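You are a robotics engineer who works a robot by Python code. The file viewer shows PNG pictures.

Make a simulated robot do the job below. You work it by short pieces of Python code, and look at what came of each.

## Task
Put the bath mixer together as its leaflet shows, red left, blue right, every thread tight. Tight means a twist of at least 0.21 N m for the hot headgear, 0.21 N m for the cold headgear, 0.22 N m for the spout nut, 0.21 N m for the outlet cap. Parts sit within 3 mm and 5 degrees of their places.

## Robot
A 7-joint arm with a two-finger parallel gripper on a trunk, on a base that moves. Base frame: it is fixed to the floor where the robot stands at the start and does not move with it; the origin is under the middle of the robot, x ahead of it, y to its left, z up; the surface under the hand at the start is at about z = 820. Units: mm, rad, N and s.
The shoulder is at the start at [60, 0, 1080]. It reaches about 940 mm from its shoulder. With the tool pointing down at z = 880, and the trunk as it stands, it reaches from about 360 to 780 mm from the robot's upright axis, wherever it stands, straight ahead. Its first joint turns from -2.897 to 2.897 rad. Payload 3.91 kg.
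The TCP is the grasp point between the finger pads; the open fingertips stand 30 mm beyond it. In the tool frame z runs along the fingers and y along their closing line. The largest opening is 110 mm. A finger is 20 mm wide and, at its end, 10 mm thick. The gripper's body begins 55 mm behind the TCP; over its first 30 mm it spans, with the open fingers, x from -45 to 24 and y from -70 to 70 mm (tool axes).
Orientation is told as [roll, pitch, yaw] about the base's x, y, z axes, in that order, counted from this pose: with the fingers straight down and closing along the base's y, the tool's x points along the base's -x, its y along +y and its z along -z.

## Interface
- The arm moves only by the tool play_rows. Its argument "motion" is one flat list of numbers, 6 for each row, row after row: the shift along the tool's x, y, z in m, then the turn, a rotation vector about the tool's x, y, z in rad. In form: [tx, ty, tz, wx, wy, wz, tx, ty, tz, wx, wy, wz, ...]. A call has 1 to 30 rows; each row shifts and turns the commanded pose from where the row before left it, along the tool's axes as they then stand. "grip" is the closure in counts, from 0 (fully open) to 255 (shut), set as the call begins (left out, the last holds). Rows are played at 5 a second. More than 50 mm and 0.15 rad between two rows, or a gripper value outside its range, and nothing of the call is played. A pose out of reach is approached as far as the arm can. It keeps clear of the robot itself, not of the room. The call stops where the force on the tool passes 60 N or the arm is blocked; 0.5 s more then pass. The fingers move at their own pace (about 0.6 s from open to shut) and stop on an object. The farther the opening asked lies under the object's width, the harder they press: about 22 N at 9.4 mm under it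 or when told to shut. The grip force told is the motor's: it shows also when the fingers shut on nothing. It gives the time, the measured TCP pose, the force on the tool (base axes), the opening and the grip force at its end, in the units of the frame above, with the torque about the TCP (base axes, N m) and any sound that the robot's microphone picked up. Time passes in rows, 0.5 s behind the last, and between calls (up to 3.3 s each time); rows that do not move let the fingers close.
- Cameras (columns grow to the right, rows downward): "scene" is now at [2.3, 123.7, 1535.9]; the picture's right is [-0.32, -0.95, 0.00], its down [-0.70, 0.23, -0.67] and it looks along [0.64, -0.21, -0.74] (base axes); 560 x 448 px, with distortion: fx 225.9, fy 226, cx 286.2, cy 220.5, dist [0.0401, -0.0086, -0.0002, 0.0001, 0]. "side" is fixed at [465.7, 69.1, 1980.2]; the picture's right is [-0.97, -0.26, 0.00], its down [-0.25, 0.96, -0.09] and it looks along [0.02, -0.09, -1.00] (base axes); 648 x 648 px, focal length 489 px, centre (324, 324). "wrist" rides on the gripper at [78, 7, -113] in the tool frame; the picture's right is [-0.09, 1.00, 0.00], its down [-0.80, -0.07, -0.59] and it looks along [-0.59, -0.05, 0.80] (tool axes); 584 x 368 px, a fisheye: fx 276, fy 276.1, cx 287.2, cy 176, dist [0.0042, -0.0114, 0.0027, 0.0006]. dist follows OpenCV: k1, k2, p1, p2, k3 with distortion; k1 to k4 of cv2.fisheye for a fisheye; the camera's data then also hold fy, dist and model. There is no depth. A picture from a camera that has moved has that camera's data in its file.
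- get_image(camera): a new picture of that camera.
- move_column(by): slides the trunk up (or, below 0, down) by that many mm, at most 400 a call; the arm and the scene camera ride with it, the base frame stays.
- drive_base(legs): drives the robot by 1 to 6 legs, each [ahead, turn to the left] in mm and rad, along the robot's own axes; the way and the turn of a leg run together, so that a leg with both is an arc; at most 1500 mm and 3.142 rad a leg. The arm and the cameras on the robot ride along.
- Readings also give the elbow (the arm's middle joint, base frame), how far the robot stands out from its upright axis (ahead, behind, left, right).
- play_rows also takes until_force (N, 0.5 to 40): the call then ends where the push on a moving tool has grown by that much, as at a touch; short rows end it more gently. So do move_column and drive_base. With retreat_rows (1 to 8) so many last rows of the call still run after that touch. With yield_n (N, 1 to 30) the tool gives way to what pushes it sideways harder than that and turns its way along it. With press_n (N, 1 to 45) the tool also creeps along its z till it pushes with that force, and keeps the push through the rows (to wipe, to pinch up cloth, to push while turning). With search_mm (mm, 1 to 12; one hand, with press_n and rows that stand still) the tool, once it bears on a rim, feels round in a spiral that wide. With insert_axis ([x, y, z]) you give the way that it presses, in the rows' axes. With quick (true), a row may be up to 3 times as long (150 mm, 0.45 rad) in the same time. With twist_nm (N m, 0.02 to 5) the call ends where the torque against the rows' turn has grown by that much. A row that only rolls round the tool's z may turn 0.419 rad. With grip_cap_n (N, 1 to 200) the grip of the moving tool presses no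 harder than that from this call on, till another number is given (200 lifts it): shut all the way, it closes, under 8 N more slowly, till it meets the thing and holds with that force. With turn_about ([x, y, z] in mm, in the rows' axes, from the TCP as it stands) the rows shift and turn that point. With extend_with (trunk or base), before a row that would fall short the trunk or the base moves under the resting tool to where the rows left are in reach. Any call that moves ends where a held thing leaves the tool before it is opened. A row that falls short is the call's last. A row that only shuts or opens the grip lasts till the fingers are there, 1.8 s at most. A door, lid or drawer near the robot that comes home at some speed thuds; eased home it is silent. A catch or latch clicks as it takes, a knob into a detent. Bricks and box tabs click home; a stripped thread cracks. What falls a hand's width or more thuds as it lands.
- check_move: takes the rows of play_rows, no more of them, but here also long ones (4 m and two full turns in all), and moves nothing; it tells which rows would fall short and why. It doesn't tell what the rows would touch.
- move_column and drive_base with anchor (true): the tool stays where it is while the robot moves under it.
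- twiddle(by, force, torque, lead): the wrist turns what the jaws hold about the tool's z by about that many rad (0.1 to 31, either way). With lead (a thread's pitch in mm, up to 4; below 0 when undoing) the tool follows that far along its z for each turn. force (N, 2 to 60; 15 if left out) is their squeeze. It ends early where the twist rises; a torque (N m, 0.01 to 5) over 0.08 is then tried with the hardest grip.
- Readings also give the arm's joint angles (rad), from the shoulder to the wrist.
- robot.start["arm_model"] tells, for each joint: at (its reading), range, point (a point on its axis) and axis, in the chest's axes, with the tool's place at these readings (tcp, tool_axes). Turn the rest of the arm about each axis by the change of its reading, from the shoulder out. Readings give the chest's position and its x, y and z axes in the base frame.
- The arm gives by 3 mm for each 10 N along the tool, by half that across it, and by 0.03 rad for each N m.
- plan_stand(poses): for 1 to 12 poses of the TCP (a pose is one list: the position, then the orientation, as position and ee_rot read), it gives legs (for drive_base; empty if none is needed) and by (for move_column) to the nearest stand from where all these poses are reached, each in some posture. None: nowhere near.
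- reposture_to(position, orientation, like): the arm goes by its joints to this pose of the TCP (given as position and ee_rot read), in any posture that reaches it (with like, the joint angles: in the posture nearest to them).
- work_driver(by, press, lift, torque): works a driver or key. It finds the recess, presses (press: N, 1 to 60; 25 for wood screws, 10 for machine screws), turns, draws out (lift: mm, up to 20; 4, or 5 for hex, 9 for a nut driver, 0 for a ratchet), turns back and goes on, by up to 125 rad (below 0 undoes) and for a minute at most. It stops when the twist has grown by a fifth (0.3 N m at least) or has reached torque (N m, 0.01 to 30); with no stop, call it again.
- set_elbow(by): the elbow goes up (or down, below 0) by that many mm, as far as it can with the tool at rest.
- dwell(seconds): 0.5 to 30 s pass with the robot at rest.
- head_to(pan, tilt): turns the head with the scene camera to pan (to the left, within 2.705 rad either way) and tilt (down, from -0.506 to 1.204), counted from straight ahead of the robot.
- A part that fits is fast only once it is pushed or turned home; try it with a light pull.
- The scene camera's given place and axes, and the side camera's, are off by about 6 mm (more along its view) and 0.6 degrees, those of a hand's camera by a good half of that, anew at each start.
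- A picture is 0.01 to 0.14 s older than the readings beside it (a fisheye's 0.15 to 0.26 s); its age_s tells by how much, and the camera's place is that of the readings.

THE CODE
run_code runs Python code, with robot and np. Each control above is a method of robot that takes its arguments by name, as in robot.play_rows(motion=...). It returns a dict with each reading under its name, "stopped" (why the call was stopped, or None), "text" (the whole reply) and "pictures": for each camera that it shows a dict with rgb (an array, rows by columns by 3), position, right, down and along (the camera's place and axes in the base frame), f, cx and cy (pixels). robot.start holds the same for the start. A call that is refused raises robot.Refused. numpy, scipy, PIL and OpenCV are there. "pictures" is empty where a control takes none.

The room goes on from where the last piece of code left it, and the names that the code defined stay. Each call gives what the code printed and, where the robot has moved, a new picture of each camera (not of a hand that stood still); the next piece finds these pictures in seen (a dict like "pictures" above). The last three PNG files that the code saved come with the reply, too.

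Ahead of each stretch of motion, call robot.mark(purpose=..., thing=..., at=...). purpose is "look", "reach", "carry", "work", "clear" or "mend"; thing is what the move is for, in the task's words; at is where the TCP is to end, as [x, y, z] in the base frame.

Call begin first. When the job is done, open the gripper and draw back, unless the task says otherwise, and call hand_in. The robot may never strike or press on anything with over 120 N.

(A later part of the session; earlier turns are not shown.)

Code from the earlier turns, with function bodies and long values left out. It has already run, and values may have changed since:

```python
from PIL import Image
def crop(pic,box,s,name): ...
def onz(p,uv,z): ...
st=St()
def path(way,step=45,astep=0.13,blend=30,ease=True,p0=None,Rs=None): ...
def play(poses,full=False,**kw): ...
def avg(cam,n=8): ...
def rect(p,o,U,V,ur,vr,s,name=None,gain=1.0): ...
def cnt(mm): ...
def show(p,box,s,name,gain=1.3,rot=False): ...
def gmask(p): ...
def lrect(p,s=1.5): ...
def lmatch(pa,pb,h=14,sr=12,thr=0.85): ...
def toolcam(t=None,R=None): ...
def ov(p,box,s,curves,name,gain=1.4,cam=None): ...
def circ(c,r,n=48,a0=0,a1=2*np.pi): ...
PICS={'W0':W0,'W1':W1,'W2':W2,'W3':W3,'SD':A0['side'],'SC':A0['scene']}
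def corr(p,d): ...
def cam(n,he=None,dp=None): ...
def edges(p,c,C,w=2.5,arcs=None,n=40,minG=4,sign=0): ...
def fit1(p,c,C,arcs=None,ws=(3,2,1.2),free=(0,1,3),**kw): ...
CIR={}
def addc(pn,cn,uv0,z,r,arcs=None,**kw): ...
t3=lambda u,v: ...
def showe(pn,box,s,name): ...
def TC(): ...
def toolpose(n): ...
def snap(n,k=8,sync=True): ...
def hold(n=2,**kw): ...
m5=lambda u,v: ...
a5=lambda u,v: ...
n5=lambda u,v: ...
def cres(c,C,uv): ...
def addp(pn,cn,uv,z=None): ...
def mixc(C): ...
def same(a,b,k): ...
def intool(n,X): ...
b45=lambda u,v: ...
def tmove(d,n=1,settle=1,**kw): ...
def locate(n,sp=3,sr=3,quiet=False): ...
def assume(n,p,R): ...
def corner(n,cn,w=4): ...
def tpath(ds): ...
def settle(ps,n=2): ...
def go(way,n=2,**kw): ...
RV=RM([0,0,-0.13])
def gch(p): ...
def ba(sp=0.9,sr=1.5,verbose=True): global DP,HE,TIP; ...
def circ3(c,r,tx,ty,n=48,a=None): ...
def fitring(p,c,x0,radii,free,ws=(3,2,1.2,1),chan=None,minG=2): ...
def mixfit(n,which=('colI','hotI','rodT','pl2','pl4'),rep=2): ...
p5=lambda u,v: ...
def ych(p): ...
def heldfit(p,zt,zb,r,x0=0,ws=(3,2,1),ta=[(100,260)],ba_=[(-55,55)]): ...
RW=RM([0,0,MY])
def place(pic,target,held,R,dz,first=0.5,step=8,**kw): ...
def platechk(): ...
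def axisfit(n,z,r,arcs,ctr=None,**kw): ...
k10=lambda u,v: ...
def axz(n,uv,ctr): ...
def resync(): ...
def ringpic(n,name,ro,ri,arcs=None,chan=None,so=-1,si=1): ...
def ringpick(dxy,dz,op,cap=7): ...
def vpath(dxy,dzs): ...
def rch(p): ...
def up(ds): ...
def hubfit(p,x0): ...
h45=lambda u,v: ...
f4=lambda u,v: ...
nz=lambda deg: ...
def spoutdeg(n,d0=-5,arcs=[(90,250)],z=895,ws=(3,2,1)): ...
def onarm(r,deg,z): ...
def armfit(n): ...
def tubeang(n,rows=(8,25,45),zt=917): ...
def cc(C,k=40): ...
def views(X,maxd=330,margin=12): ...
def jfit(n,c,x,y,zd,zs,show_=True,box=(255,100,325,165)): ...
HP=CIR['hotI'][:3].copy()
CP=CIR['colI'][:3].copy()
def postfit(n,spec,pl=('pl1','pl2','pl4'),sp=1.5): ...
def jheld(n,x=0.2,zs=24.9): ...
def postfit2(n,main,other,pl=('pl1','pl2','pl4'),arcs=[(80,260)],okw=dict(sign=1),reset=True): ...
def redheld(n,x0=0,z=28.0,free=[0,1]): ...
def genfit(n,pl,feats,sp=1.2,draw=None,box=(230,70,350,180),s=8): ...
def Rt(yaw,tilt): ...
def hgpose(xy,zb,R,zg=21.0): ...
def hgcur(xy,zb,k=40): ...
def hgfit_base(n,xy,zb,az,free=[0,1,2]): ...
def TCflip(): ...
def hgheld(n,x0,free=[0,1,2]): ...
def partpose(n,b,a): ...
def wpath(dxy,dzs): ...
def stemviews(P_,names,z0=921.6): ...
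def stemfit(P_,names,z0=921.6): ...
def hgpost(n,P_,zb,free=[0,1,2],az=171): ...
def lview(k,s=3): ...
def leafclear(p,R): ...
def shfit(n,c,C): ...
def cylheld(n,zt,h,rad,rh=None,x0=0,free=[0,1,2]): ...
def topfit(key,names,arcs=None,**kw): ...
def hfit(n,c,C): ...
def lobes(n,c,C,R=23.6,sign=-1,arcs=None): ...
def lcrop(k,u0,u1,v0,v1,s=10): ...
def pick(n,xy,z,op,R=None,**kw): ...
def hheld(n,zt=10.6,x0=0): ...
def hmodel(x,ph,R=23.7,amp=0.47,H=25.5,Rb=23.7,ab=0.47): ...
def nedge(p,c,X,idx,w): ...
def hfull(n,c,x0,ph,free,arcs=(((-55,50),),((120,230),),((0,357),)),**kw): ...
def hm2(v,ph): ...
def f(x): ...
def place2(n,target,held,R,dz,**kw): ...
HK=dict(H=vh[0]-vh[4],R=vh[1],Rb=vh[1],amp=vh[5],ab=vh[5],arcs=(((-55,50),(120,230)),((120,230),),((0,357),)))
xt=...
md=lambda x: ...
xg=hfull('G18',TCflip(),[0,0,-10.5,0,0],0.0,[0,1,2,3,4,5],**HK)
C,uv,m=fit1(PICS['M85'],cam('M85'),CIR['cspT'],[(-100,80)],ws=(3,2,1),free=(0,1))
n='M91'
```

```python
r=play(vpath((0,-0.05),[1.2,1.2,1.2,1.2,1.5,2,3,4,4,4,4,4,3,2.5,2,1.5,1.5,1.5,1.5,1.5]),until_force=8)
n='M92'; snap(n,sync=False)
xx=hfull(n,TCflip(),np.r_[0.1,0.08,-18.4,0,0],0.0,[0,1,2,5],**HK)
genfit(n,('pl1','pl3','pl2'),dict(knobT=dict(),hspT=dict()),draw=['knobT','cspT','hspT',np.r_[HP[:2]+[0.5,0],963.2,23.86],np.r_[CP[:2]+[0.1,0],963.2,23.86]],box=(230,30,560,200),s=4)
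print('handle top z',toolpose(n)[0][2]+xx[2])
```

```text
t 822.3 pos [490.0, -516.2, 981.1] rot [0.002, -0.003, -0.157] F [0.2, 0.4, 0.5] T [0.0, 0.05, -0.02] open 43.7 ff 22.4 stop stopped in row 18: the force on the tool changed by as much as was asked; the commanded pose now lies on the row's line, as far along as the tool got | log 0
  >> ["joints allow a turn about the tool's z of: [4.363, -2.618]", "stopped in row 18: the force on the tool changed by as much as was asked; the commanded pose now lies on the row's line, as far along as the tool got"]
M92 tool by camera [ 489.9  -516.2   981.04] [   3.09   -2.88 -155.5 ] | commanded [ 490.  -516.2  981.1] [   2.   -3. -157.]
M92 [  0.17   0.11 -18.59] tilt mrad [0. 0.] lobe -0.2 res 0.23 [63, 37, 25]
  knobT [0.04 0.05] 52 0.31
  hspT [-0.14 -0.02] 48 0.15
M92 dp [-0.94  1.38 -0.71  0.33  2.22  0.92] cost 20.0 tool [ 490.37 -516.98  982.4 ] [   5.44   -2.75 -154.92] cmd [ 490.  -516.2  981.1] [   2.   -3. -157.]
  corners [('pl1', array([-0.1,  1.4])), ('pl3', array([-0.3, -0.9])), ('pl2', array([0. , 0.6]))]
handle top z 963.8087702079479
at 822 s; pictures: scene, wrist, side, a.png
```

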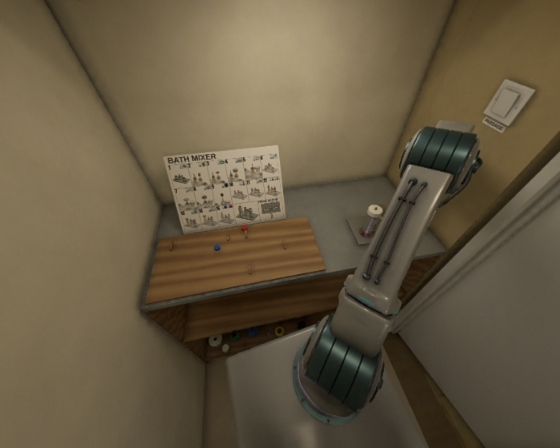

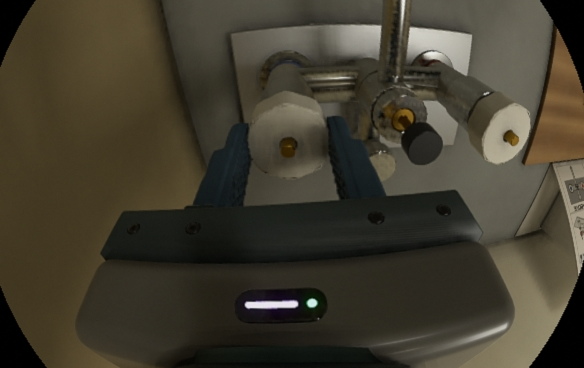

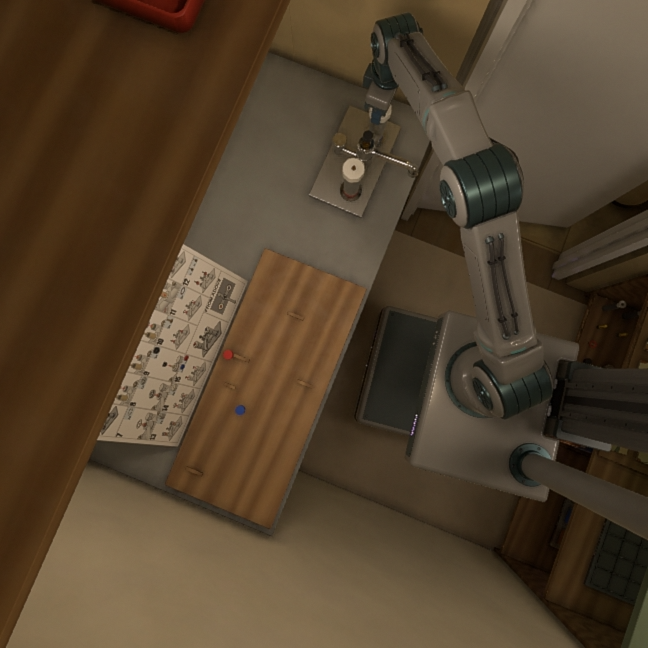

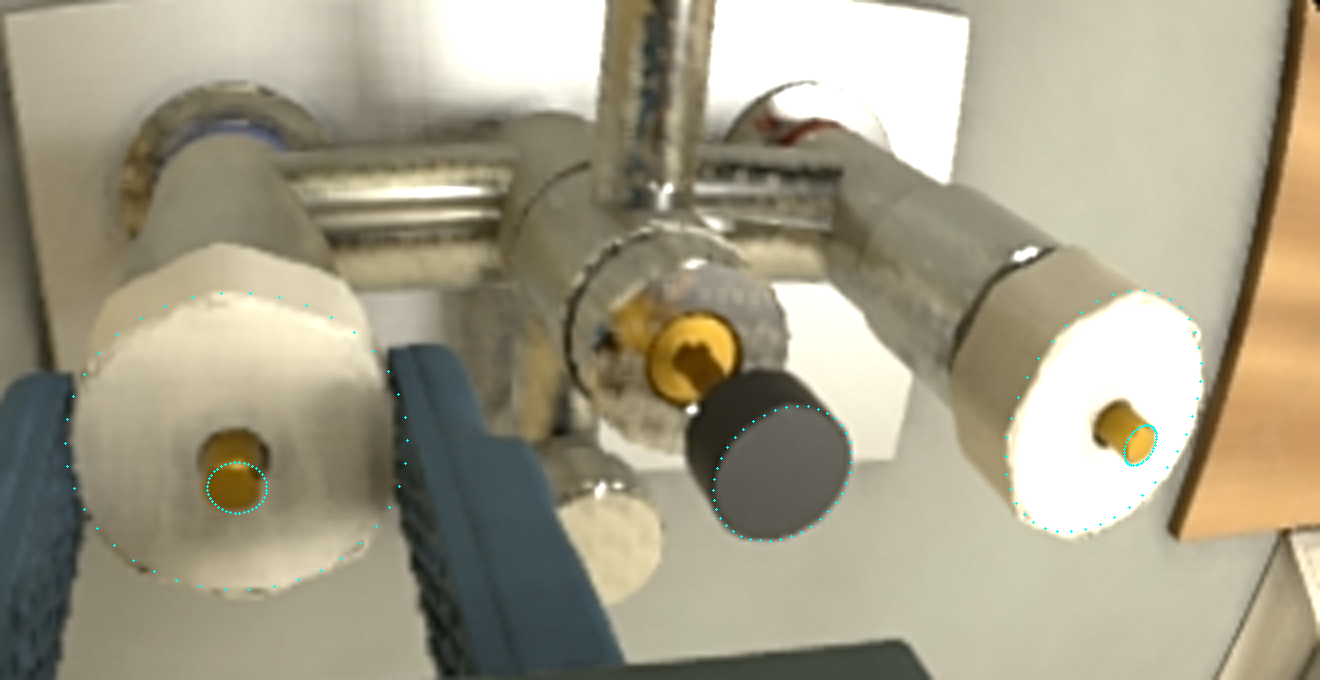

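```python
st.p,st.R=toolpose('M92'); p0=st.p.copy()
robot.mark(purpose='clear',thing='second white handle',at=[490,-516,1025])
r=play([(p0,st.R.copy()),(p0+[0,0,3],st.R.copy())],grip=cnt(57))
RC=CIR['red']
robot.mark(purpose='reach',thing='red cap',at=list(np.r_[RC[:2],862.5]))
w=[(p0+[0,0,52],None),(np.r_[545,-300,1028],RV),(np.r_[RC[:2]+[-22,-35],925],RV),(np.r_[RC[:2]+[-1,0],886],RV)]
P=settle(path(w,step=46,blend=16),3); print(len(P))
r=play(P[:3]+[P[3]]); r=play(P[4:],grip=cnt(34))
n='P23'; snap(n,sync=False)
def capfit(n,c,C,ch=None,arcs=((-100,80),),free=(0,1),az=172):
    p=ch(PICS[n]) if ch else PICS[n]
    a,uv,m=fit1(p,c,C,None,ws=(5,3,1.5,1),free=free); print('top',a,len(uv),round(m,2)); return a
a=capfit(n,cam(n),RC)
ov(PICS[n],np.array((230,60,350,170)),8,[cc(a),cc(a-[0,0,11.6,0])],'a.png',gain=1.8,cam=cam(n));
```

```text
t 823.3 pos [489.7, -515.8, 984.8] rot [0.002, -0.003, -0.157] F [0.4, 0.0, -0.2] T [0.02, -0.01, 0.01] open 56.9 ff 0.1 stop None | log 0
  >> ["joints allow a turn about the tool's z of: [4.363, -2.618]"]
20
t 824.6 pos [517.3, -401.7, 1031.0] rot [-0.002, -0.006, -0.149] F [0.2, -0.1, -0.7] T [0.0, 0.0, -0.01] open 56.9 ff 0.0 stop None | log 0
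  >> ["joints allow a turn about the tool's z of: [4.363, -2.967]"]
t 827.9 pos [691.8, 89.9, 883.2] rot [-0.002, 0.001, -0.131] F [0.2, -0.3, 0.1] T [0.01, -0.01, -0.01] open 33.9 ff 0.1 stop None | log 0
  >> ['mean force: [0.29, 0.47, -0.54]', "joints allow a turn about the tool's z of: [3.491, -4.014]"]
P23 tool by camera [692.36  89.5  883.26] [  -0.19    3.39 -127.61] | commanded [692.08  89.12 886.  ] [   0.    0. -130.]
top [694.06  88.68 841.4   10.72] 35 0.38
at 828 s; pictures: scene, wrist, side, a.png
```

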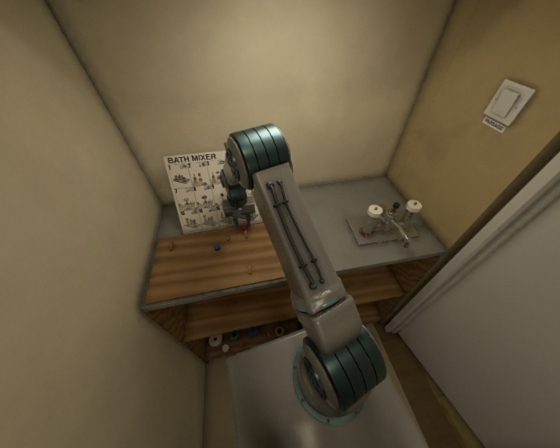

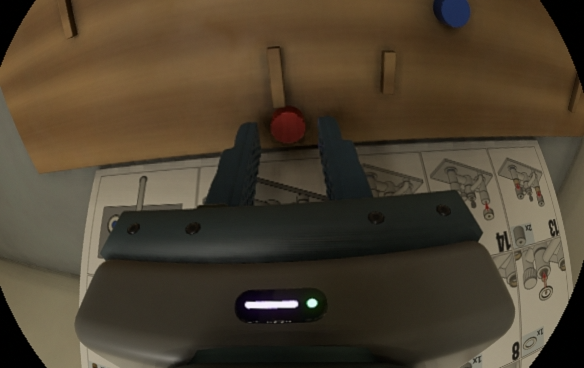

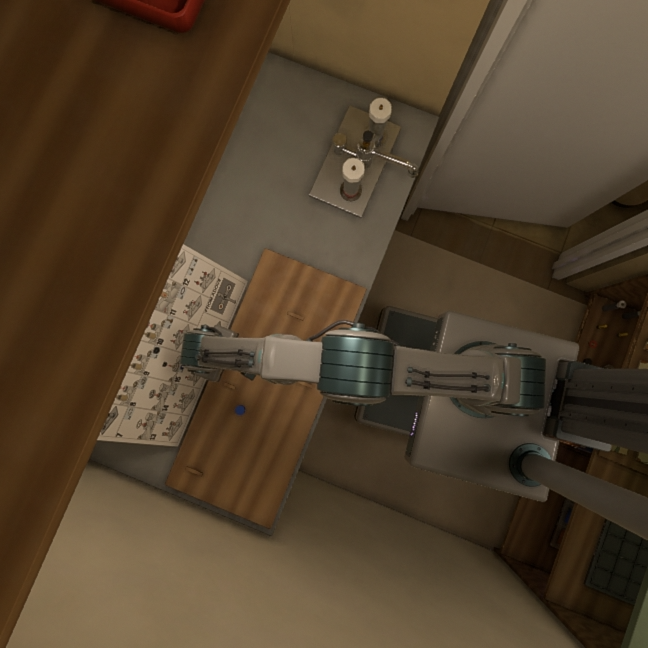

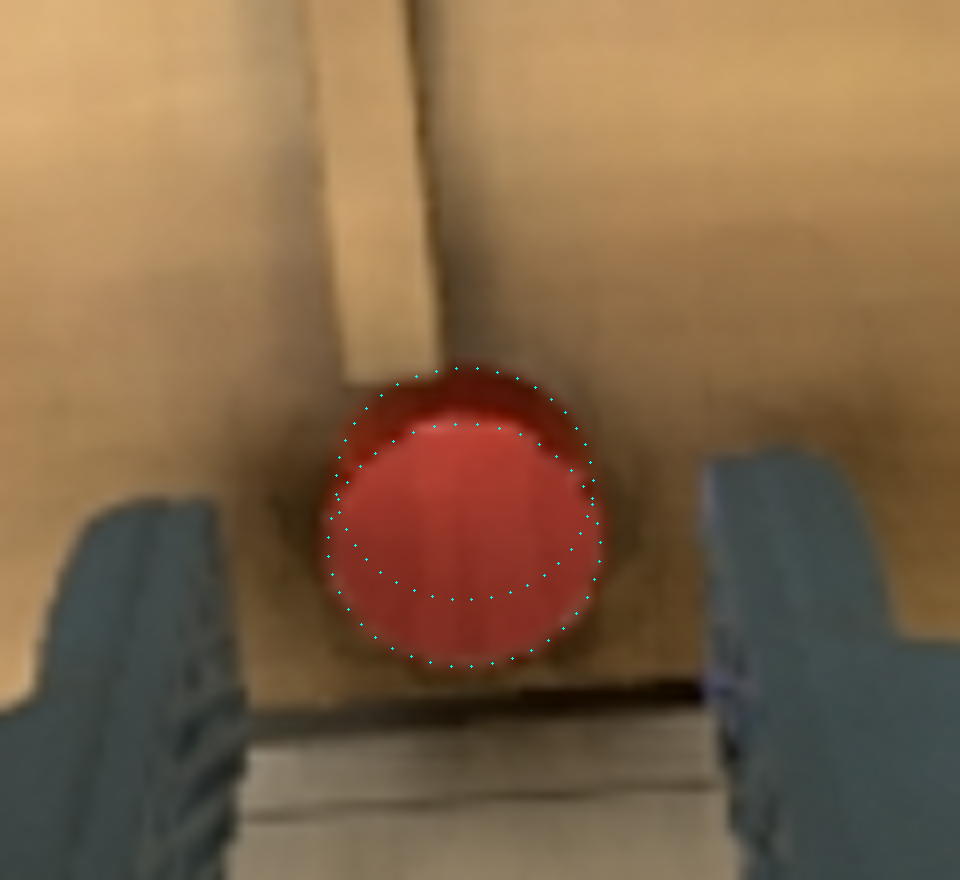

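```python
a=capfit(n,cam(n),a,free=(0,1,3)); print(intool(n,onz(cam(n),np.array([[230+345/8,60+380/8],[230+442/8,60+376/8]]),836)[0]))
st.p,st.R=toolpose(n); q=np.r_[a[:2],862.8]
r=play([(st.p+(q-st.p)*np.array([0.7,0.7,0.4]),RV),(st.p+(q-st.p)*np.array([1,1,0.8]),RV),(q,RV)],grip=cnt(33),until_force=5)
r=hold(4,grip=255,grip_cap_n=200)
n='G19'; snap(n,sync=False)
RCAP=a[3]
t,a_,cur=cylheld(n,21.4,11.6,RCAP,free=[0,1]); t,a_,cur=cylheld(n,21.4,11.6,RCAP)
ov(PICS[n],np.array((240,90,340,180)),9,cur,'a.png',gain=2,cam=TC());
```

```text
top [693.93  88.68 841.4   10.94] 36 0.24
[10.69 -8.56 47.3 ]
t 829.2 pos [693.7, 89.0, 863.0] rot [-0.002, -0.001, -0.134] F [0.5, 0.4, 0.4] T [-0.01, 0.03, -0.01] open 33.9 ff 0.0 stop None | log 0
  >> ["joints allow a turn about the tool's z of: [3.491, -4.014]"]
t 830.4 pos [693.7, 89.0, 863.0] rot [-0.002, -0.001, -0.134] F [0.9, 0.2, 0.4] T [0.03, 0.03, 0.02] open 21.4 ff 21.9 stop None | log 0
  >> ['mean force: [0.18, 0.13, 0.07]', "joints allow a turn about the tool's z of: [3.491, -4.014]"]
G19 tool by camera [692.52  88.21 864.32] [  -1.55   -0.97 -133.7 ] | commanded [693.93  88.68 862.8 ] [   0.    0. -130.]
top [ 0.8  -0.08 21.4 ] axis*1000 [    0.     0. -1000.] 0.27 [22, 10]
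top [ 0.54 -0.13 21.9 ] axis*1000 [    0.     0. -1000.] 0.35 [22, 10]
at 830 s; pictures: scene, wrist, side, a.png
```

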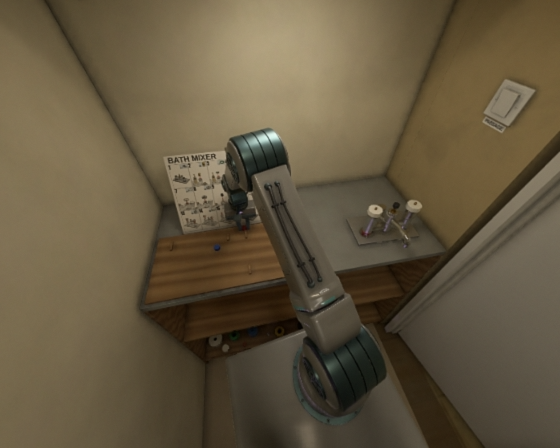

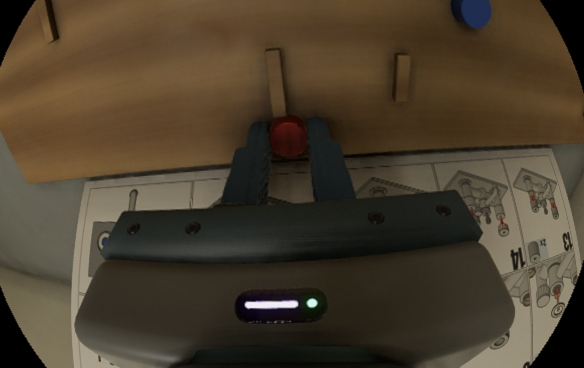

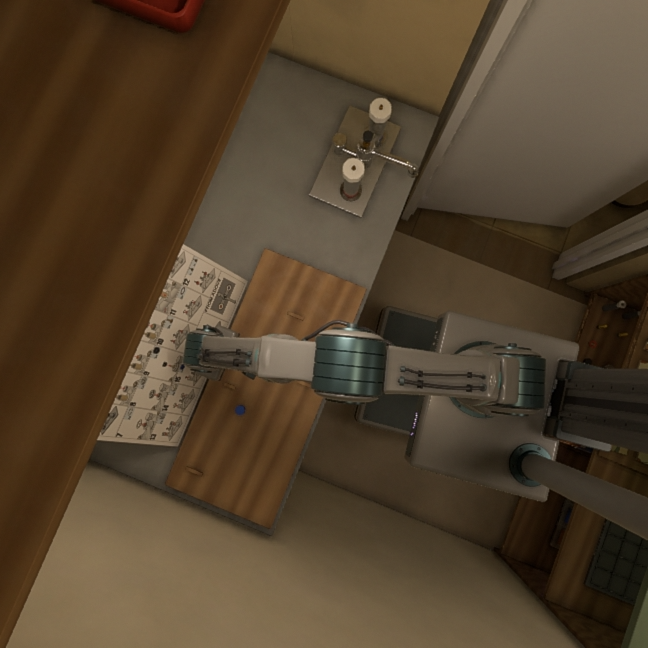

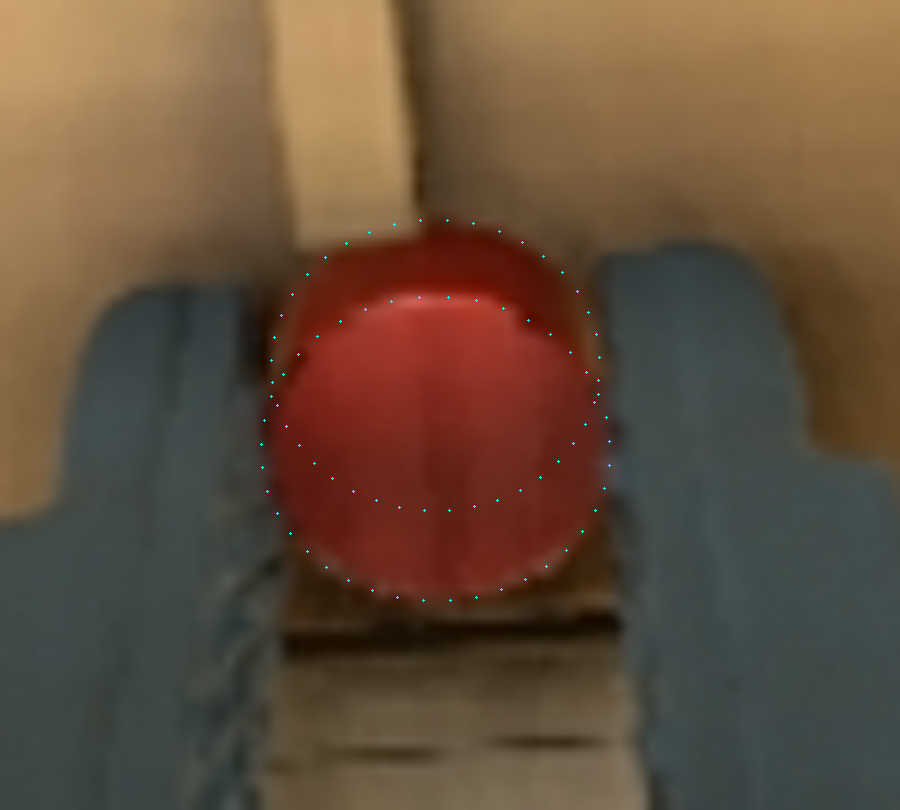

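```python
held=np.array([0.6,-0.1,33.4])
tg=CIR['hspT'][:3]+[0,0,11]-RW@held
robot.mark(purpose='carry',thing='red cap onto the hot handle',at=list(np.r_[tg[:2],997.]))
st.p,st.R=toolpose('G19'); p0=st.p.copy()
w=[(p0+[0,0,40],RV),(np.r_[560,-230,1022],RW),(tg+[3,8,18],RW),(tg,RW)]
r=go(w,n=3,step=44,blend=14)
n='M93'; snap(n,sync=False)
t,a_,cur=cylheld(n,21.8,11.6,RCAP,x0=0.6,free=[0,1]); t2,a_,cur=cylheld(n,21.8,11.6,RCAP,x0=0.6)
CIR['hhdT']=np.r_[HP[:2]+[0.5,0],963.3,23.86]; CIR['chdT']=np.r_[CP[:2]+[0.1,0],963.5,23.86]
genfit(n,('pl1','pl3'),dict(knobT=dict(),cspT=dict()),draw=['knobT','cspT','hspT','hhdT','chdT'],box=(70,30,370,200),s=4)
print(intool(n,CIR['hspT'][:3]))
```

```text
t 833.9 pos [515.1, -366.7, 1017.5] rot [-0.004, -0.005, -0.158] F [-0.4, -0.2, -0.3] T [0.02, 0.02, 0.02] open 21.4 ff 21.9 stop None | log 0
  >> ['mean force: [-0.22, -0.15, -0.53]', "joints allow a turn about the tool's z of: [4.363, -3.142]"]
M93 tool by camera [ 515.84 -368.03 1015.82] [  -2.71   -4.71 -158.7 ] | commanded [ 514.74 -368.24 1017.04] [   0.      0.   -155.66]
top [ 0.75 -0.02 21.8 ] axis*1000 [    0.     0. -1000.] 0.31 [24, 12]
top [-0.29 -0.13 23.81] axis*1000 [    0.     0. -1000.] 0.15 [24, 12]
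  knobT [-0.   -0.01] 52 0.18
  cspT [0.01 0.08] 53 0.12
M93 dp [-0.32  1.2  -1.29  0.75  1.42  0.18] cost 14.8 tool [ 515.91 -368.16 1017.51] [  -1.41   -4.07 -158.  ] cmd [ 514.74 -368.24 1017.04] [   0.      0.   -155.66]
  corners [('pl1', array([-0.4,  1.3])), ('pl3', array([-0.8, -0.1]))]
[ 1.93 -0.29 44.87]
at 834 s; pictures: scene, wrist, side, a.png
```

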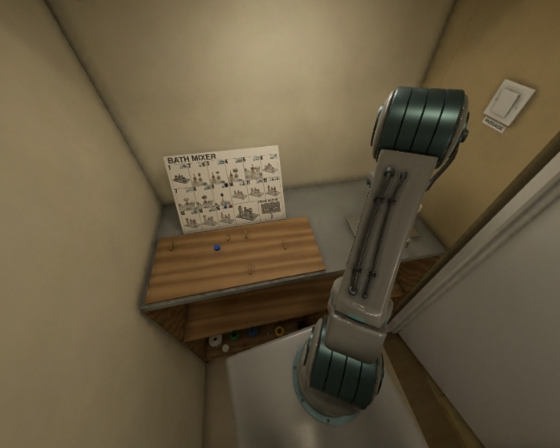

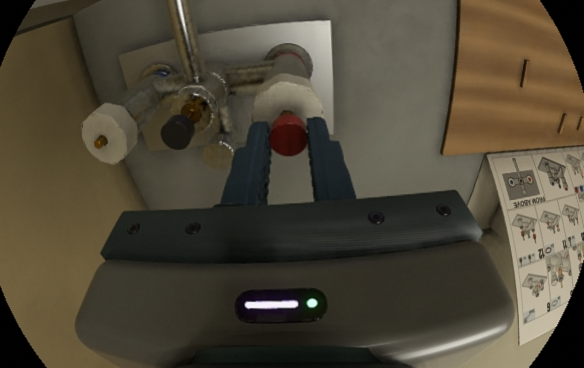

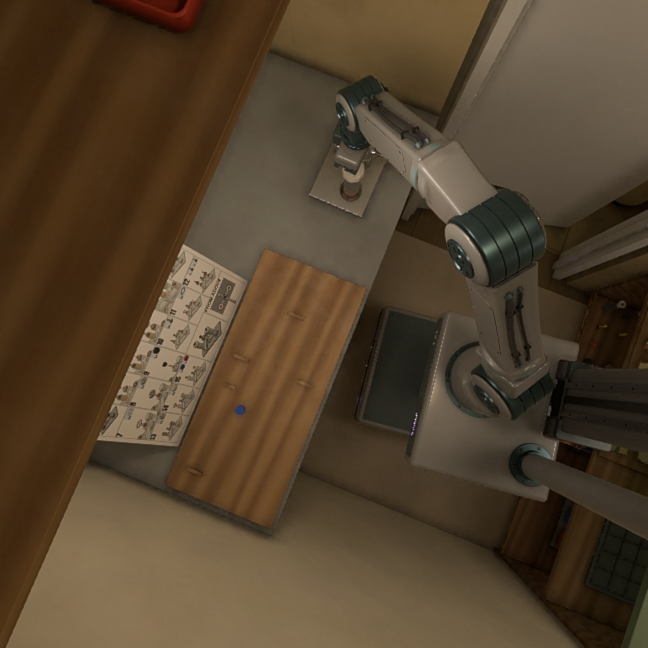

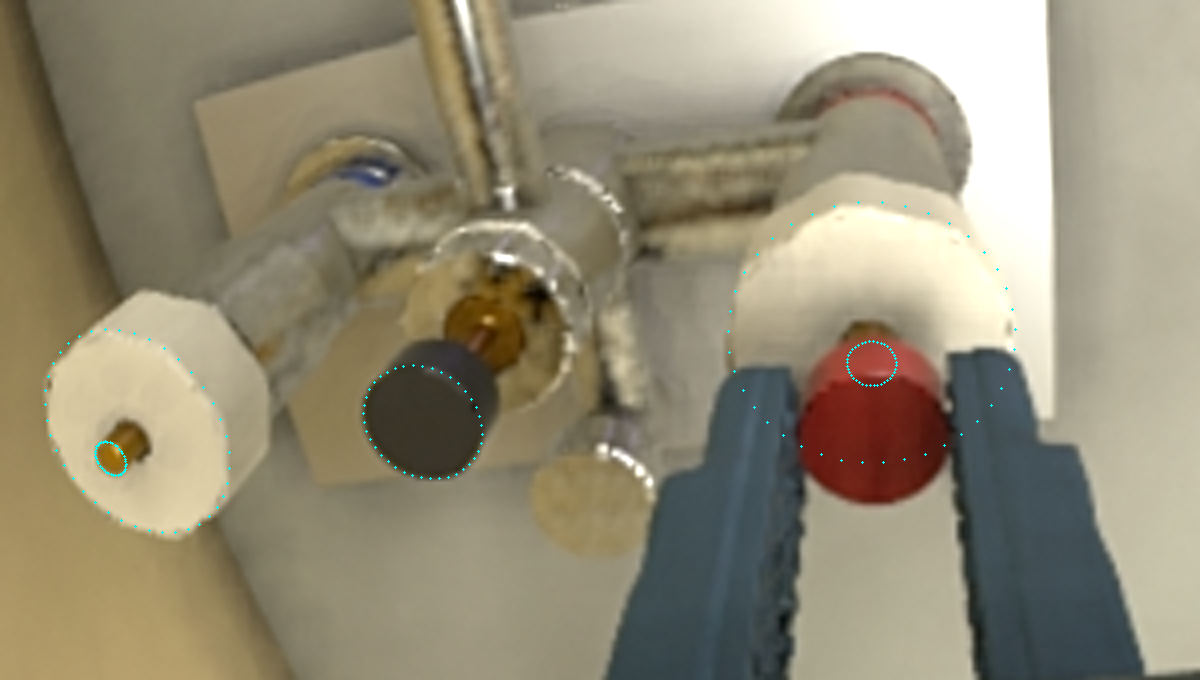

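```python
held=np.array([0.5,-0.08,33.6])
place2('M93',CIR['hspT'],held,RW,3.0)
snap('M94',sync=False)
res=genfit('M94',('pl1','pl3'),dict(knobT=dict(),cspT=dict()))
print(intool('M94',CIR['hspT'][:3]))
```

```text
t 835.0 pos [514.2, -367.6, 1009.7] rot [0.006, 0.002, -0.15] F [-0.2, 0.2, 0.3] T [0.03, -0.04, -0.01] open 21.4 ff 22.2 stop None | log 0
  >> ['mean force: [-0.01, -0.03, -0.19]', "joints allow a turn about the tool's z of: [4.363, -3.142]"]
M94 tool by camera [ 513.81 -367.65 1008.6 ] [   8.2     3.44 -149.35] | commanded [ 514.64 -368.24 1009.24] [   0.      0.   -155.66]
  knobT [-0.   -0.01] 45 0.18
  cspT [-0.03  0.04] 52 0.12
M94 dp [-0.6   1.28  0.28  0.73  1.36 -0.49] cost 10.8 tool [ 514.78 -368.32 1009.07] [   9.07    4.09 -148.13] cmd [ 514.64 -368.24 1009.24] [   0.      0.   -155.66]
  corners [('pl1', array([-0.1,  1.3])), ('pl3', array([-0.7,  0. ]))]
[ 0.51 -0.35 36.44]
at 835 s; pictures: scene, wrist, side
```

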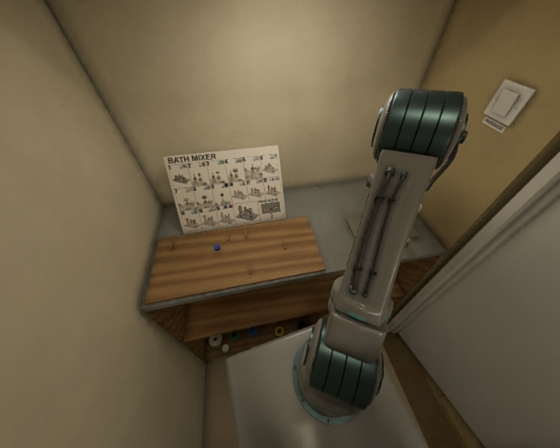

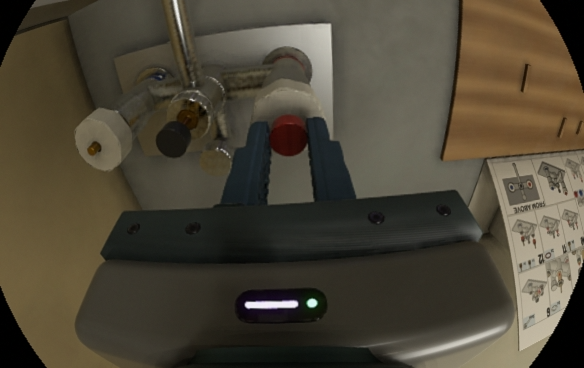

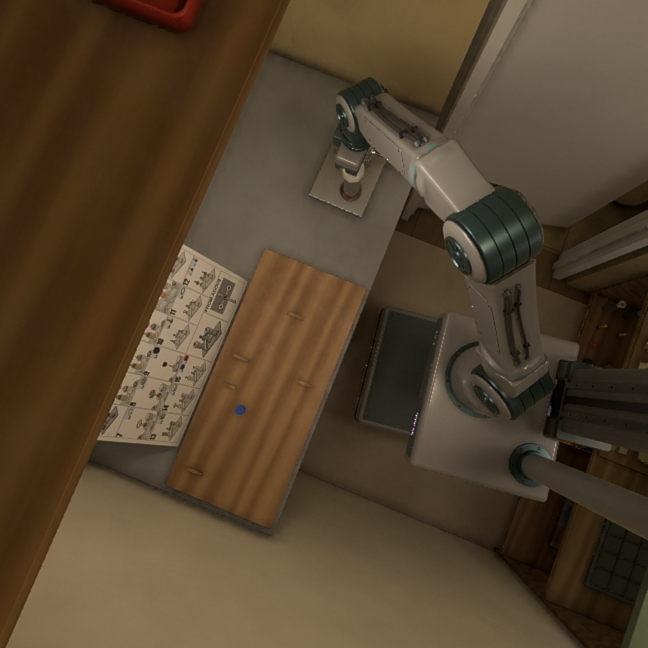

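```python
robot.mark(purpose='work',thing='red cap onto the hot spindle',at=[514.6,-368.4,997])
r=play(vpath((0.0,-0.2),[1.2]*12),until_force=8,full=True)
snap('M95',sync=False)
genfit('M95',('pl1','pl3'),dict(knobT=dict(),cspT=dict()))
print(intool('M95',CIR['hspT'][:3]))
crop
```

```text
time: 838.2
position: [514.8, -367.3, 998.4]
ee_rot: [0.006, 0.002, -0.15]
ft_force: [0.3, 0.0, 0.5]
torque: [0.01, 0.0, 0.01]
opening: 21.4
finger_force: 22.2
joint angles: [0.674, 0.557, -0.122, 1.663, 0.086, 0.934, -0.681]
elbow: [307.9, -148.7, 1385.1]
joints allow a turn about the tool's z of: [4.363, -3.142]
trunk travel left (down, up): [-525.0, 85.0]
robot x, y, heading: [67.4, 1.3, -0.006]
stands out: [504.0, 250.0, 258.0, 428.0]
chest position: [69.5, 0.3, 1079.8]
chest axes: [[1.0, -0.0018, 0.0], [0.0018, 1.0, 0.0], [0.0, 0.0, 1.0]]
head pan, tilt: [-0.323, 0.833]
stopped in row 12: the force on the tool changed by as much as was asked; the commanded pose now lies on the row's line, as far along as the tool got
M95 tool by camera [ 515.08 -368.81  996.82] [   8.96    1.91 -149.6 ] | commanded [ 514.8 -367.3  998.4] [   6.    2. -150.]
  knobT [-0.02 -0.02] 47 0.13
  cspT [0.01 0.02] 52 0.12
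M95 dp [ 0.12  1.29 -1.82  0.76  0.93 -0.29] cost 12.5 tool [ 515.01 -368.56  998.99] [   9.6     2.61 -148.81] cmd [ 514.8 -367.3  998.4] [   6.    2. -150.]
  corners [('pl1', array([-0.1,  1.5])), ('pl3', array([-0.5, -0.1]))]
[ 0.85 -0.07 26.36]
at 838 s; pictures: scene, wrist, side
```

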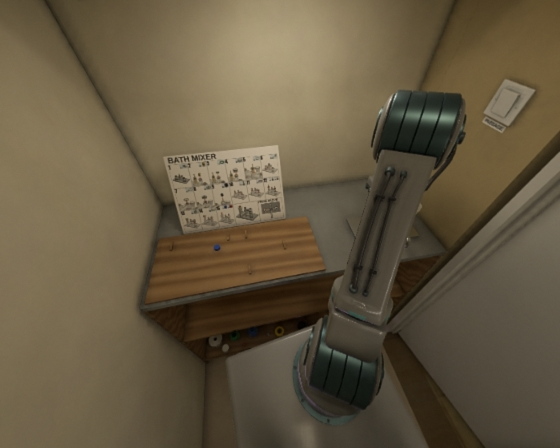

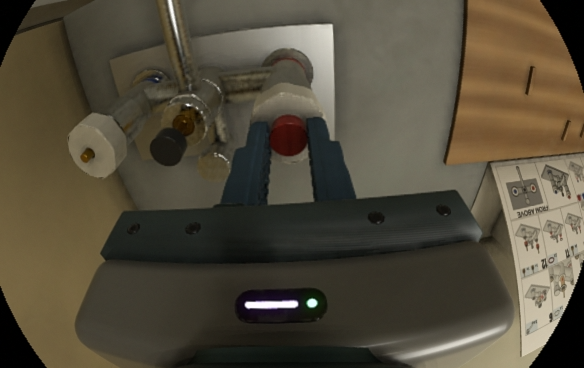

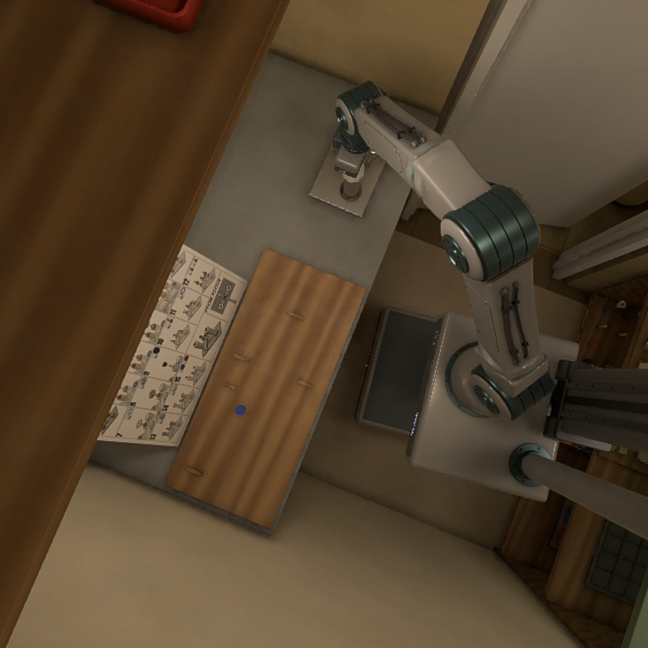

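```python
try:
    print(cylheld('M95',21.4,11.6,RCAP))
except Exception as e: print(e)
r=play(vpath((0.0,0.0),[1.2]*8),until_force=16,full=True)
snap('M96',sync=False)
genfit('M96',('pl1','pl3'),dict(knobT=dict(),cspT=dict()))
print(intool('M96',CIR['hspT'][:3]))
print(cylheld('M96',21.4,11.6,RCAP))
```

```text
top [-0.55 -0.13 24.09] axis*1000 [    0.     0. -1000.] 0.15 [25, 13]
(array([-0.55, -0.13, 24.09]), array([ 0.,  0., -1.]), [array([[-11.49,  -0.13,  24.09],
       [-11.35,   1.58,  24.09],
       [-10.95,   3.25,  24.09],
       [-10.29,   4.84,  24.09],
       [ -9.4 ,   6.3 ,  24.09],
       [ -8.28,   7.61,  24.09],
       [ -6.98,   8.72,  24.09],
       [ -5.52,   9.62,  24.09],
       [ -3.93,  10.27,  24.09],
       [ -2.26,  10.67,  24.09],
       [ -0.55,  10.81,  24.09],
       [  1.16,  10.67,  24.09],
       [  2.83,  10.27,  24.09],
       [  4.41,   9.62,  24.09],
       [  5.88,   8.72,  24.09],
       [  7.18,   7.61,  24.09],
       [  8.3 ,   6.3 ,  24.09],
       [  9.19,   4.84,  24.09],
       [  9.85,   3.25,  24.09],
       [ 10.25,   1.58,  24.09],
       [ 10.39,  -0.13,  24.09],
       [ 10.25,  -1.84,  24.09],
       [  9.85,  -3.51,  24.09],
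       [  9.19,  -5.09,  24.09],
       [  8.3 ,  -6.55,  24.09],
       [  7.18,  -7.86,  24.09],
       [  5.88,  -8.97,  24.09],
       [  4.41,  -9.87,  24.09],
       [  2.83, -10.53,  24.09],
       [  1.16, -10.93,  24.09],
       [ -0.55, -11.06,  24.09],
       [ -2.26, -10.93,  24.09],
       [ -3.93, -10.53,  24.09],
       [ -5.52,  -9.87,  24.09],
       [ -6.98,  -8.97,  24.09],
       [ -8.28,  -7.86,  24.09],
       [ -9.4 ,  -6.55,  24.09],
       [-10.29,  -5.09,  24.09],
       [-10.95,  -3.51,  24.09],
       [-11.35,  -1.84,  24.09]]), array([[-11.49,  -0.13,  35.69],
       [-11.35,   1.58,  35.69],
       [-10.95,   3.25,  35.69],
       [-10.29,   4.84,  35.69],
       [ -9.4 ,   6.3 ,  35.69],
       [ -8.28,   7.61,  35.69],
       [ -6.98,   8.72,  35.69],
       [ -5.52,   9.62,  35.69],
       [ -3.93,  10.27,  35.69],
       [ -2.26,  10.67,  35.69],
       [ -0.55,  10.81,  35.69],
       [  1.16,  10.67,  35.69],
       [  2.83,  10.27,  35.69],
       [  4.41,   9.62,  35.69],
       [  5.88,   8.72,  35.69],
       [  7.18,   7.61,  35.69],
       [  8.3 ,   6.3 ,  35.69],
       [  9.19,   4.84,  35.69],
       [  9.85,   3.25,  35.69],
       [ 10.25,   1.58,  35.69],
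       [ 10.39,  -0.13,  35.69],
       [ 10.25,  -1.84,  35.69],
       [  9.85,  -3.51,  35.69],
       [  9.19,  -5.09,  35.69],
       [  8.3 ,  -6.55,  35.69],
       [  7.18,  -7.86,  35.69],
       [  5.88,  -8.97,  35.69],
       [  4.41,  -9.87,  35.69],
       [  2.83, -10.53,  35.69],
       [  1.16, -10.93,  35.69],
       [ -0.55, -11.06,  35.69],
       [ -2.26, -10.93,  35.69],
       [ -3.93, -10.53,  35.69],
       [ -5.52,  -9.87,  35.69],
       [ -6.98,  -8.97,  35.69],
       [ -8.28,  -7.86,  35.69],
       [ -9.4 ,  -6.55,  35.69],
       [-10.29,  -5.09,  35.69],
       [-10.95,  -3.51,  35.69],
       [-11.35,  -1.84,  35.69]])])
time: 840.3
position: [514.3, -367.4, 998.7]
ee_rot: [0.004, -0.001, -0.149]
ft_force: [-2.6, 0.4, 2.8]
torque: [0.03, 0.05, 0.03]
opening: 21.4
finger_force: 22.0
joint angles: [0.674, 0.555, -0.122, 1.665, 0.084, 0.93, -0.681]
elbow: [304.6, -147.1, 1381.4]
joints allow a turn about the tool's z of: [4.363, -3.142]
trunk travel left (down, up): [-525.0, 85.0]
robot x, y, heading: [67.4, 1.3, -0.006]
stands out: [504.0, 250.0, 258.0, 427.0]
chest position: [69.1, 0.5, 1079.7]
chest axes: [[1.0, -0.0021, 0.0004], [0.0021, 1.0, -0.0002], [-0.0004, 0.0002, 1.0]]
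head pan, tilt: [-0.323, 0.833]
heard: snap
stopped in row 8: the force on the tool changed by as much as was asked; the commanded pose now lies on the row's line, as far along as the tool got
M96 tool by camera [ 513.75 -369.    998.78] [   5.79    0.14 -148.44] | commanded [ 514.3 -367.4  998.7] [   4.   -1. -149.]
  knobT [-0.   -0.04] 49 0.21
  cspT [0.  0.1] 55 0.14
M96 dp [ 0.47  0.94  0.06  0.84  1.1  -0.91] cost 13.3 tool [ 514.57 -368.57  999.23] [   6.21    0.94 -147.05] cmd [ 514.3 -367.4  998.7] [   4.   -1. -149.]
  corners [('pl1', array([-0. ,  1.4])), ('pl3', array([-0.6, -0. ]))]
[ 0.45  0.09 26.6 ]
top [-0.57 -0.14 24.13] axis*1000 [    0.     0. -1000.] 0.14 [24, 13]
(array([-0.57, -0.14, 24.13]), array([ 0.,  0., -1.]), [array([[-11.51,  -0.14,  24.13],
       [-11.37,   1.57,  24.13],
       [-10.97,   3.24,  24.13],
       [-10.32,   4.83,  24.13],
       [ -9.42,   6.29,  24.13],
       [ -8.31,   7.6 ,  24.13],
       [ -7.  ,   8.71,  24.13],
       [ -5.54,   9.61,  24.13],
       [ -3.95,  10.26,  24.13],
       [ -2.28,  10.66,  24.13],
       [ -0.57,  10.8 ,  24.13],
       [  1.14,  10.66,  24.13],
       [  2.81,  10.26,  24.13],
       [  4.39,   9.61,  24.13],
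       [  5.85,   8.71,  24.13],
       [  7.16,   7.6 ,  24.13],
       [  8.27,   6.29,  24.13],
       [  9.17,   4.83,  24.13],
       [  9.83,   3.24,  24.13],
       [ 10.23,   1.57,  24.13],
       [ 10.36,  -0.14,  24.13],
       [ 10.23,  -1.85,  24.13],
       [  9.83,  -3.52,  24.13],
       [  9.17,  -5.1 ,  24.13],
       [  8.27,  -6.56,  24.13],
       [  7.16,  -7.87,  24.13],
       [  5.85,  -8.98,  24.13],
       [  4.39,  -9.88,  24.13],
       [  2.81, -10.54,  24.13],
       [  1.14, -10.94,  24.13],
       [ -0.57, -11.07,  24.13],
       [ -2.28, -10.94,  24.13],
       [ -3.95, -10.54,  24.13],
       [ -5.54,  -9.88,  24.13],
       [ -7.  ,  -8.98,  24.13],
       [ -8.31,  -7.87,  24.13],
       [ -9.42,  -6.56,  24.13],
       [-10.32,  -5.1 ,  24.13],
       [-10.97,  -3.52,  24.13],
       [-11.37,  -1.85,  24.13]]), array([[-11.51,  -0.14,  35.73],
       [-11.37,   1.57,  35.73],
       [-10.97,   3.24,  35.73],
       [-10.32,   4.83,  35.73],
       [ -9.42,   6.29,  35.73],
       [ -8.31,   7.6 ,  35.73],
       [ -7.  ,   8.71,  35.73],
       [ -5.54,   9.61,  35.73],
       [ -3.95,  10.26,  35.73],
       [ -2.28,  10.66,  35.73],
       [ -0.57,  10.8 ,  35.73],
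       [  1.14,  10.66,  35.73],
       [  2.81,  10.26,  35.73],
       [  4.39,   9.61,  35.73],
       [  5.85,   8.71,  35.73],
       [  7.16,   7.6 ,  35.73],
       [  8.27,   6.29,  35.73],
       [  9.17,   4.83,  35.73],
       [  9.83,   3.24,  35.73],
       [ 10.23,   1.57,  35.73],
       [ 10.36,  -0.14,  35.73],
       [ 10.23,  -1.85,  35.73],
       [  9.83,  -3.52,  35.73],
       [  9.17,  -5.1 ,  35.73],
       [  8.27,  -6.56,  35.73],
       [  7.16,  -7.87,  35.73],
       [  5.85,  -8.98,  35.73],
       [  4.39,  -9.88,  35.73],
       [  2.81, -10.54,  35.73],
       [  1.14, -10.94,  35.73],
       [ -0.57, -11.07,  35.73],
       [ -2.28, -10.94,  35.73],
       [ -3.95, -10.54,  35.73],
       [ -5.54,  -9.88,  35.73],
       [ -7.  ,  -8.98,  35.73],
       [ -8.31,  -7.87,  35.73],
       [ -9.42,  -6.56,  35.73],
       [-10.32,  -5.1 ,  35.73],
       [-10.97,  -3.52,  35.73],
       [-11.37,  -1.85,  35.73]])])
at 840 s; pictures: scene, wrist, side
```

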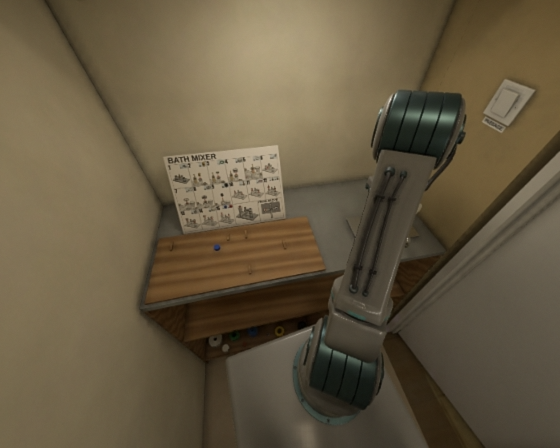

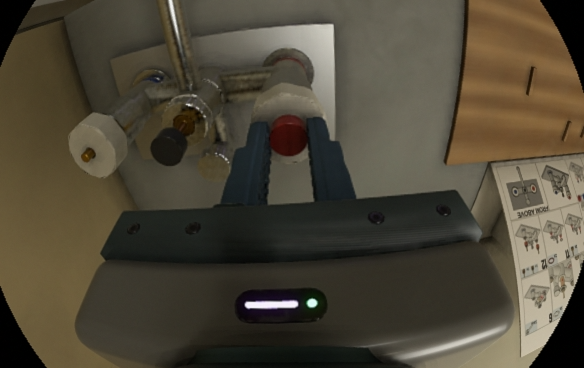

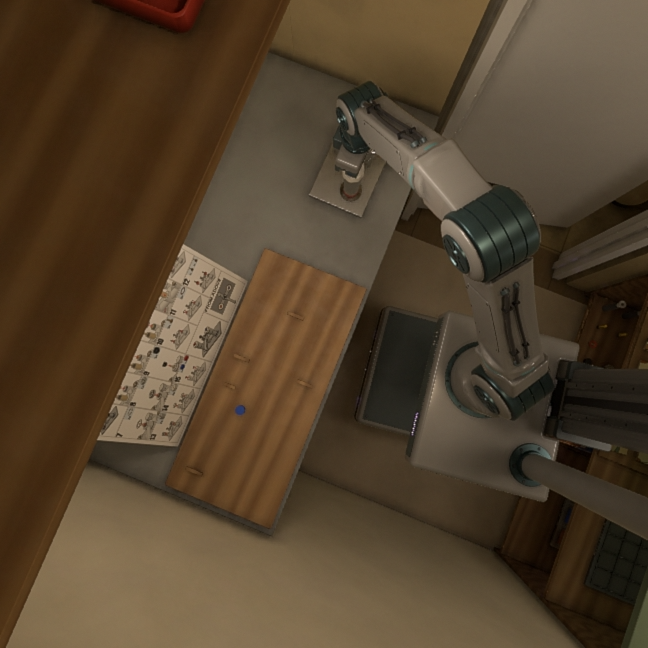

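```python
print(CIR['red'] if 'red' in CIR else list(CIR))
c=seen['side']
for uv in [(240,410),(236,387),(249,359),(311,385),(203,473),(304,318)]:
    try: print(uv,onz(c,np.array(uv,float),829.8))
    except Exception as e: print(e)
```

```text
[693.08  89.12 841.4   10.72]
(240, 410) [[631.03 207.48 829.8 ]]
(236, 387) [[654.43 158.8  829.8 ]]
(249, 359) [[642.64  88.26 829.8 ]]
(311, 385) [[486.38 109.66 829.8 ]]
(203, 473) [[674.45 366.75 829.8 ]]
(304, 318) [[542.92 -38.12 829.8 ]]
at 840 s; pictures: none, as the robot has not moved
```

```python
robot.mark(purpose='clear',thing='red cap',at=[514.3,-367.4,1025])
p0=st.p.copy()
play([(p0,st.R),(p0,st.R),(p0+[0,0,8],st.R),(p0+[0,0,24],st.R)],grip=cnt(34))
robot.mark(purpose='reach',thing='blue cap',at=[631.5,205.3,886])
go([((525,-320,1035),RW),((625,175,950),RW),((631.5,205.3,915),RW),((631.5,205.3,886),RW)],n=3,step=42,blend=20)
snap('M97',sync=False)
C=capfit('M97',cam('M97'),CIR['blue'],free=(0,1,3))
print(intool('M97',C[:3]))
ov(PICS['M97'],np.array([230,70,350,180]),8,[cc(C)],'a.png',gain=1.8,cam=cam('M97'))
```

```text
t 841.9 pos [514.6, -367.4, 1021.3] rot [0.004, -0.003, -0.149] F [-0.1, 0.8, 0.4] T [-0.02, -0.03, 0.02] open 33.8 ff 0.0 stop None | log 0
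  >> ["joints allow a turn about the tool's z of: [4.363, -3.142]"]
t 846.0 pos [632.8, 204.6, 883.5] rot [0.0, 0.0, -0.16] F [-0.7, -0.6, -0.1] T [0.0, 0.0, -0.04] open 33.8 ff 0.0 stop None | log 0
  >> ['mean force: [0.21, -0.17, -0.16]', "joints allow a turn about the tool's z of: [3.142, -4.363]"]
M97 tool by camera [632.58 203.96 883.86] [   1.04   -0.56 -157.44] | commanded [631.5 205.3 886. ] [   0.      0.   -155.66]
top [632.61 205.47 841.41  10.82] 32 0.27
[ 0.22  1.46 42.46]
at 846 s; pictures: scene, wrist, side, a.png
```

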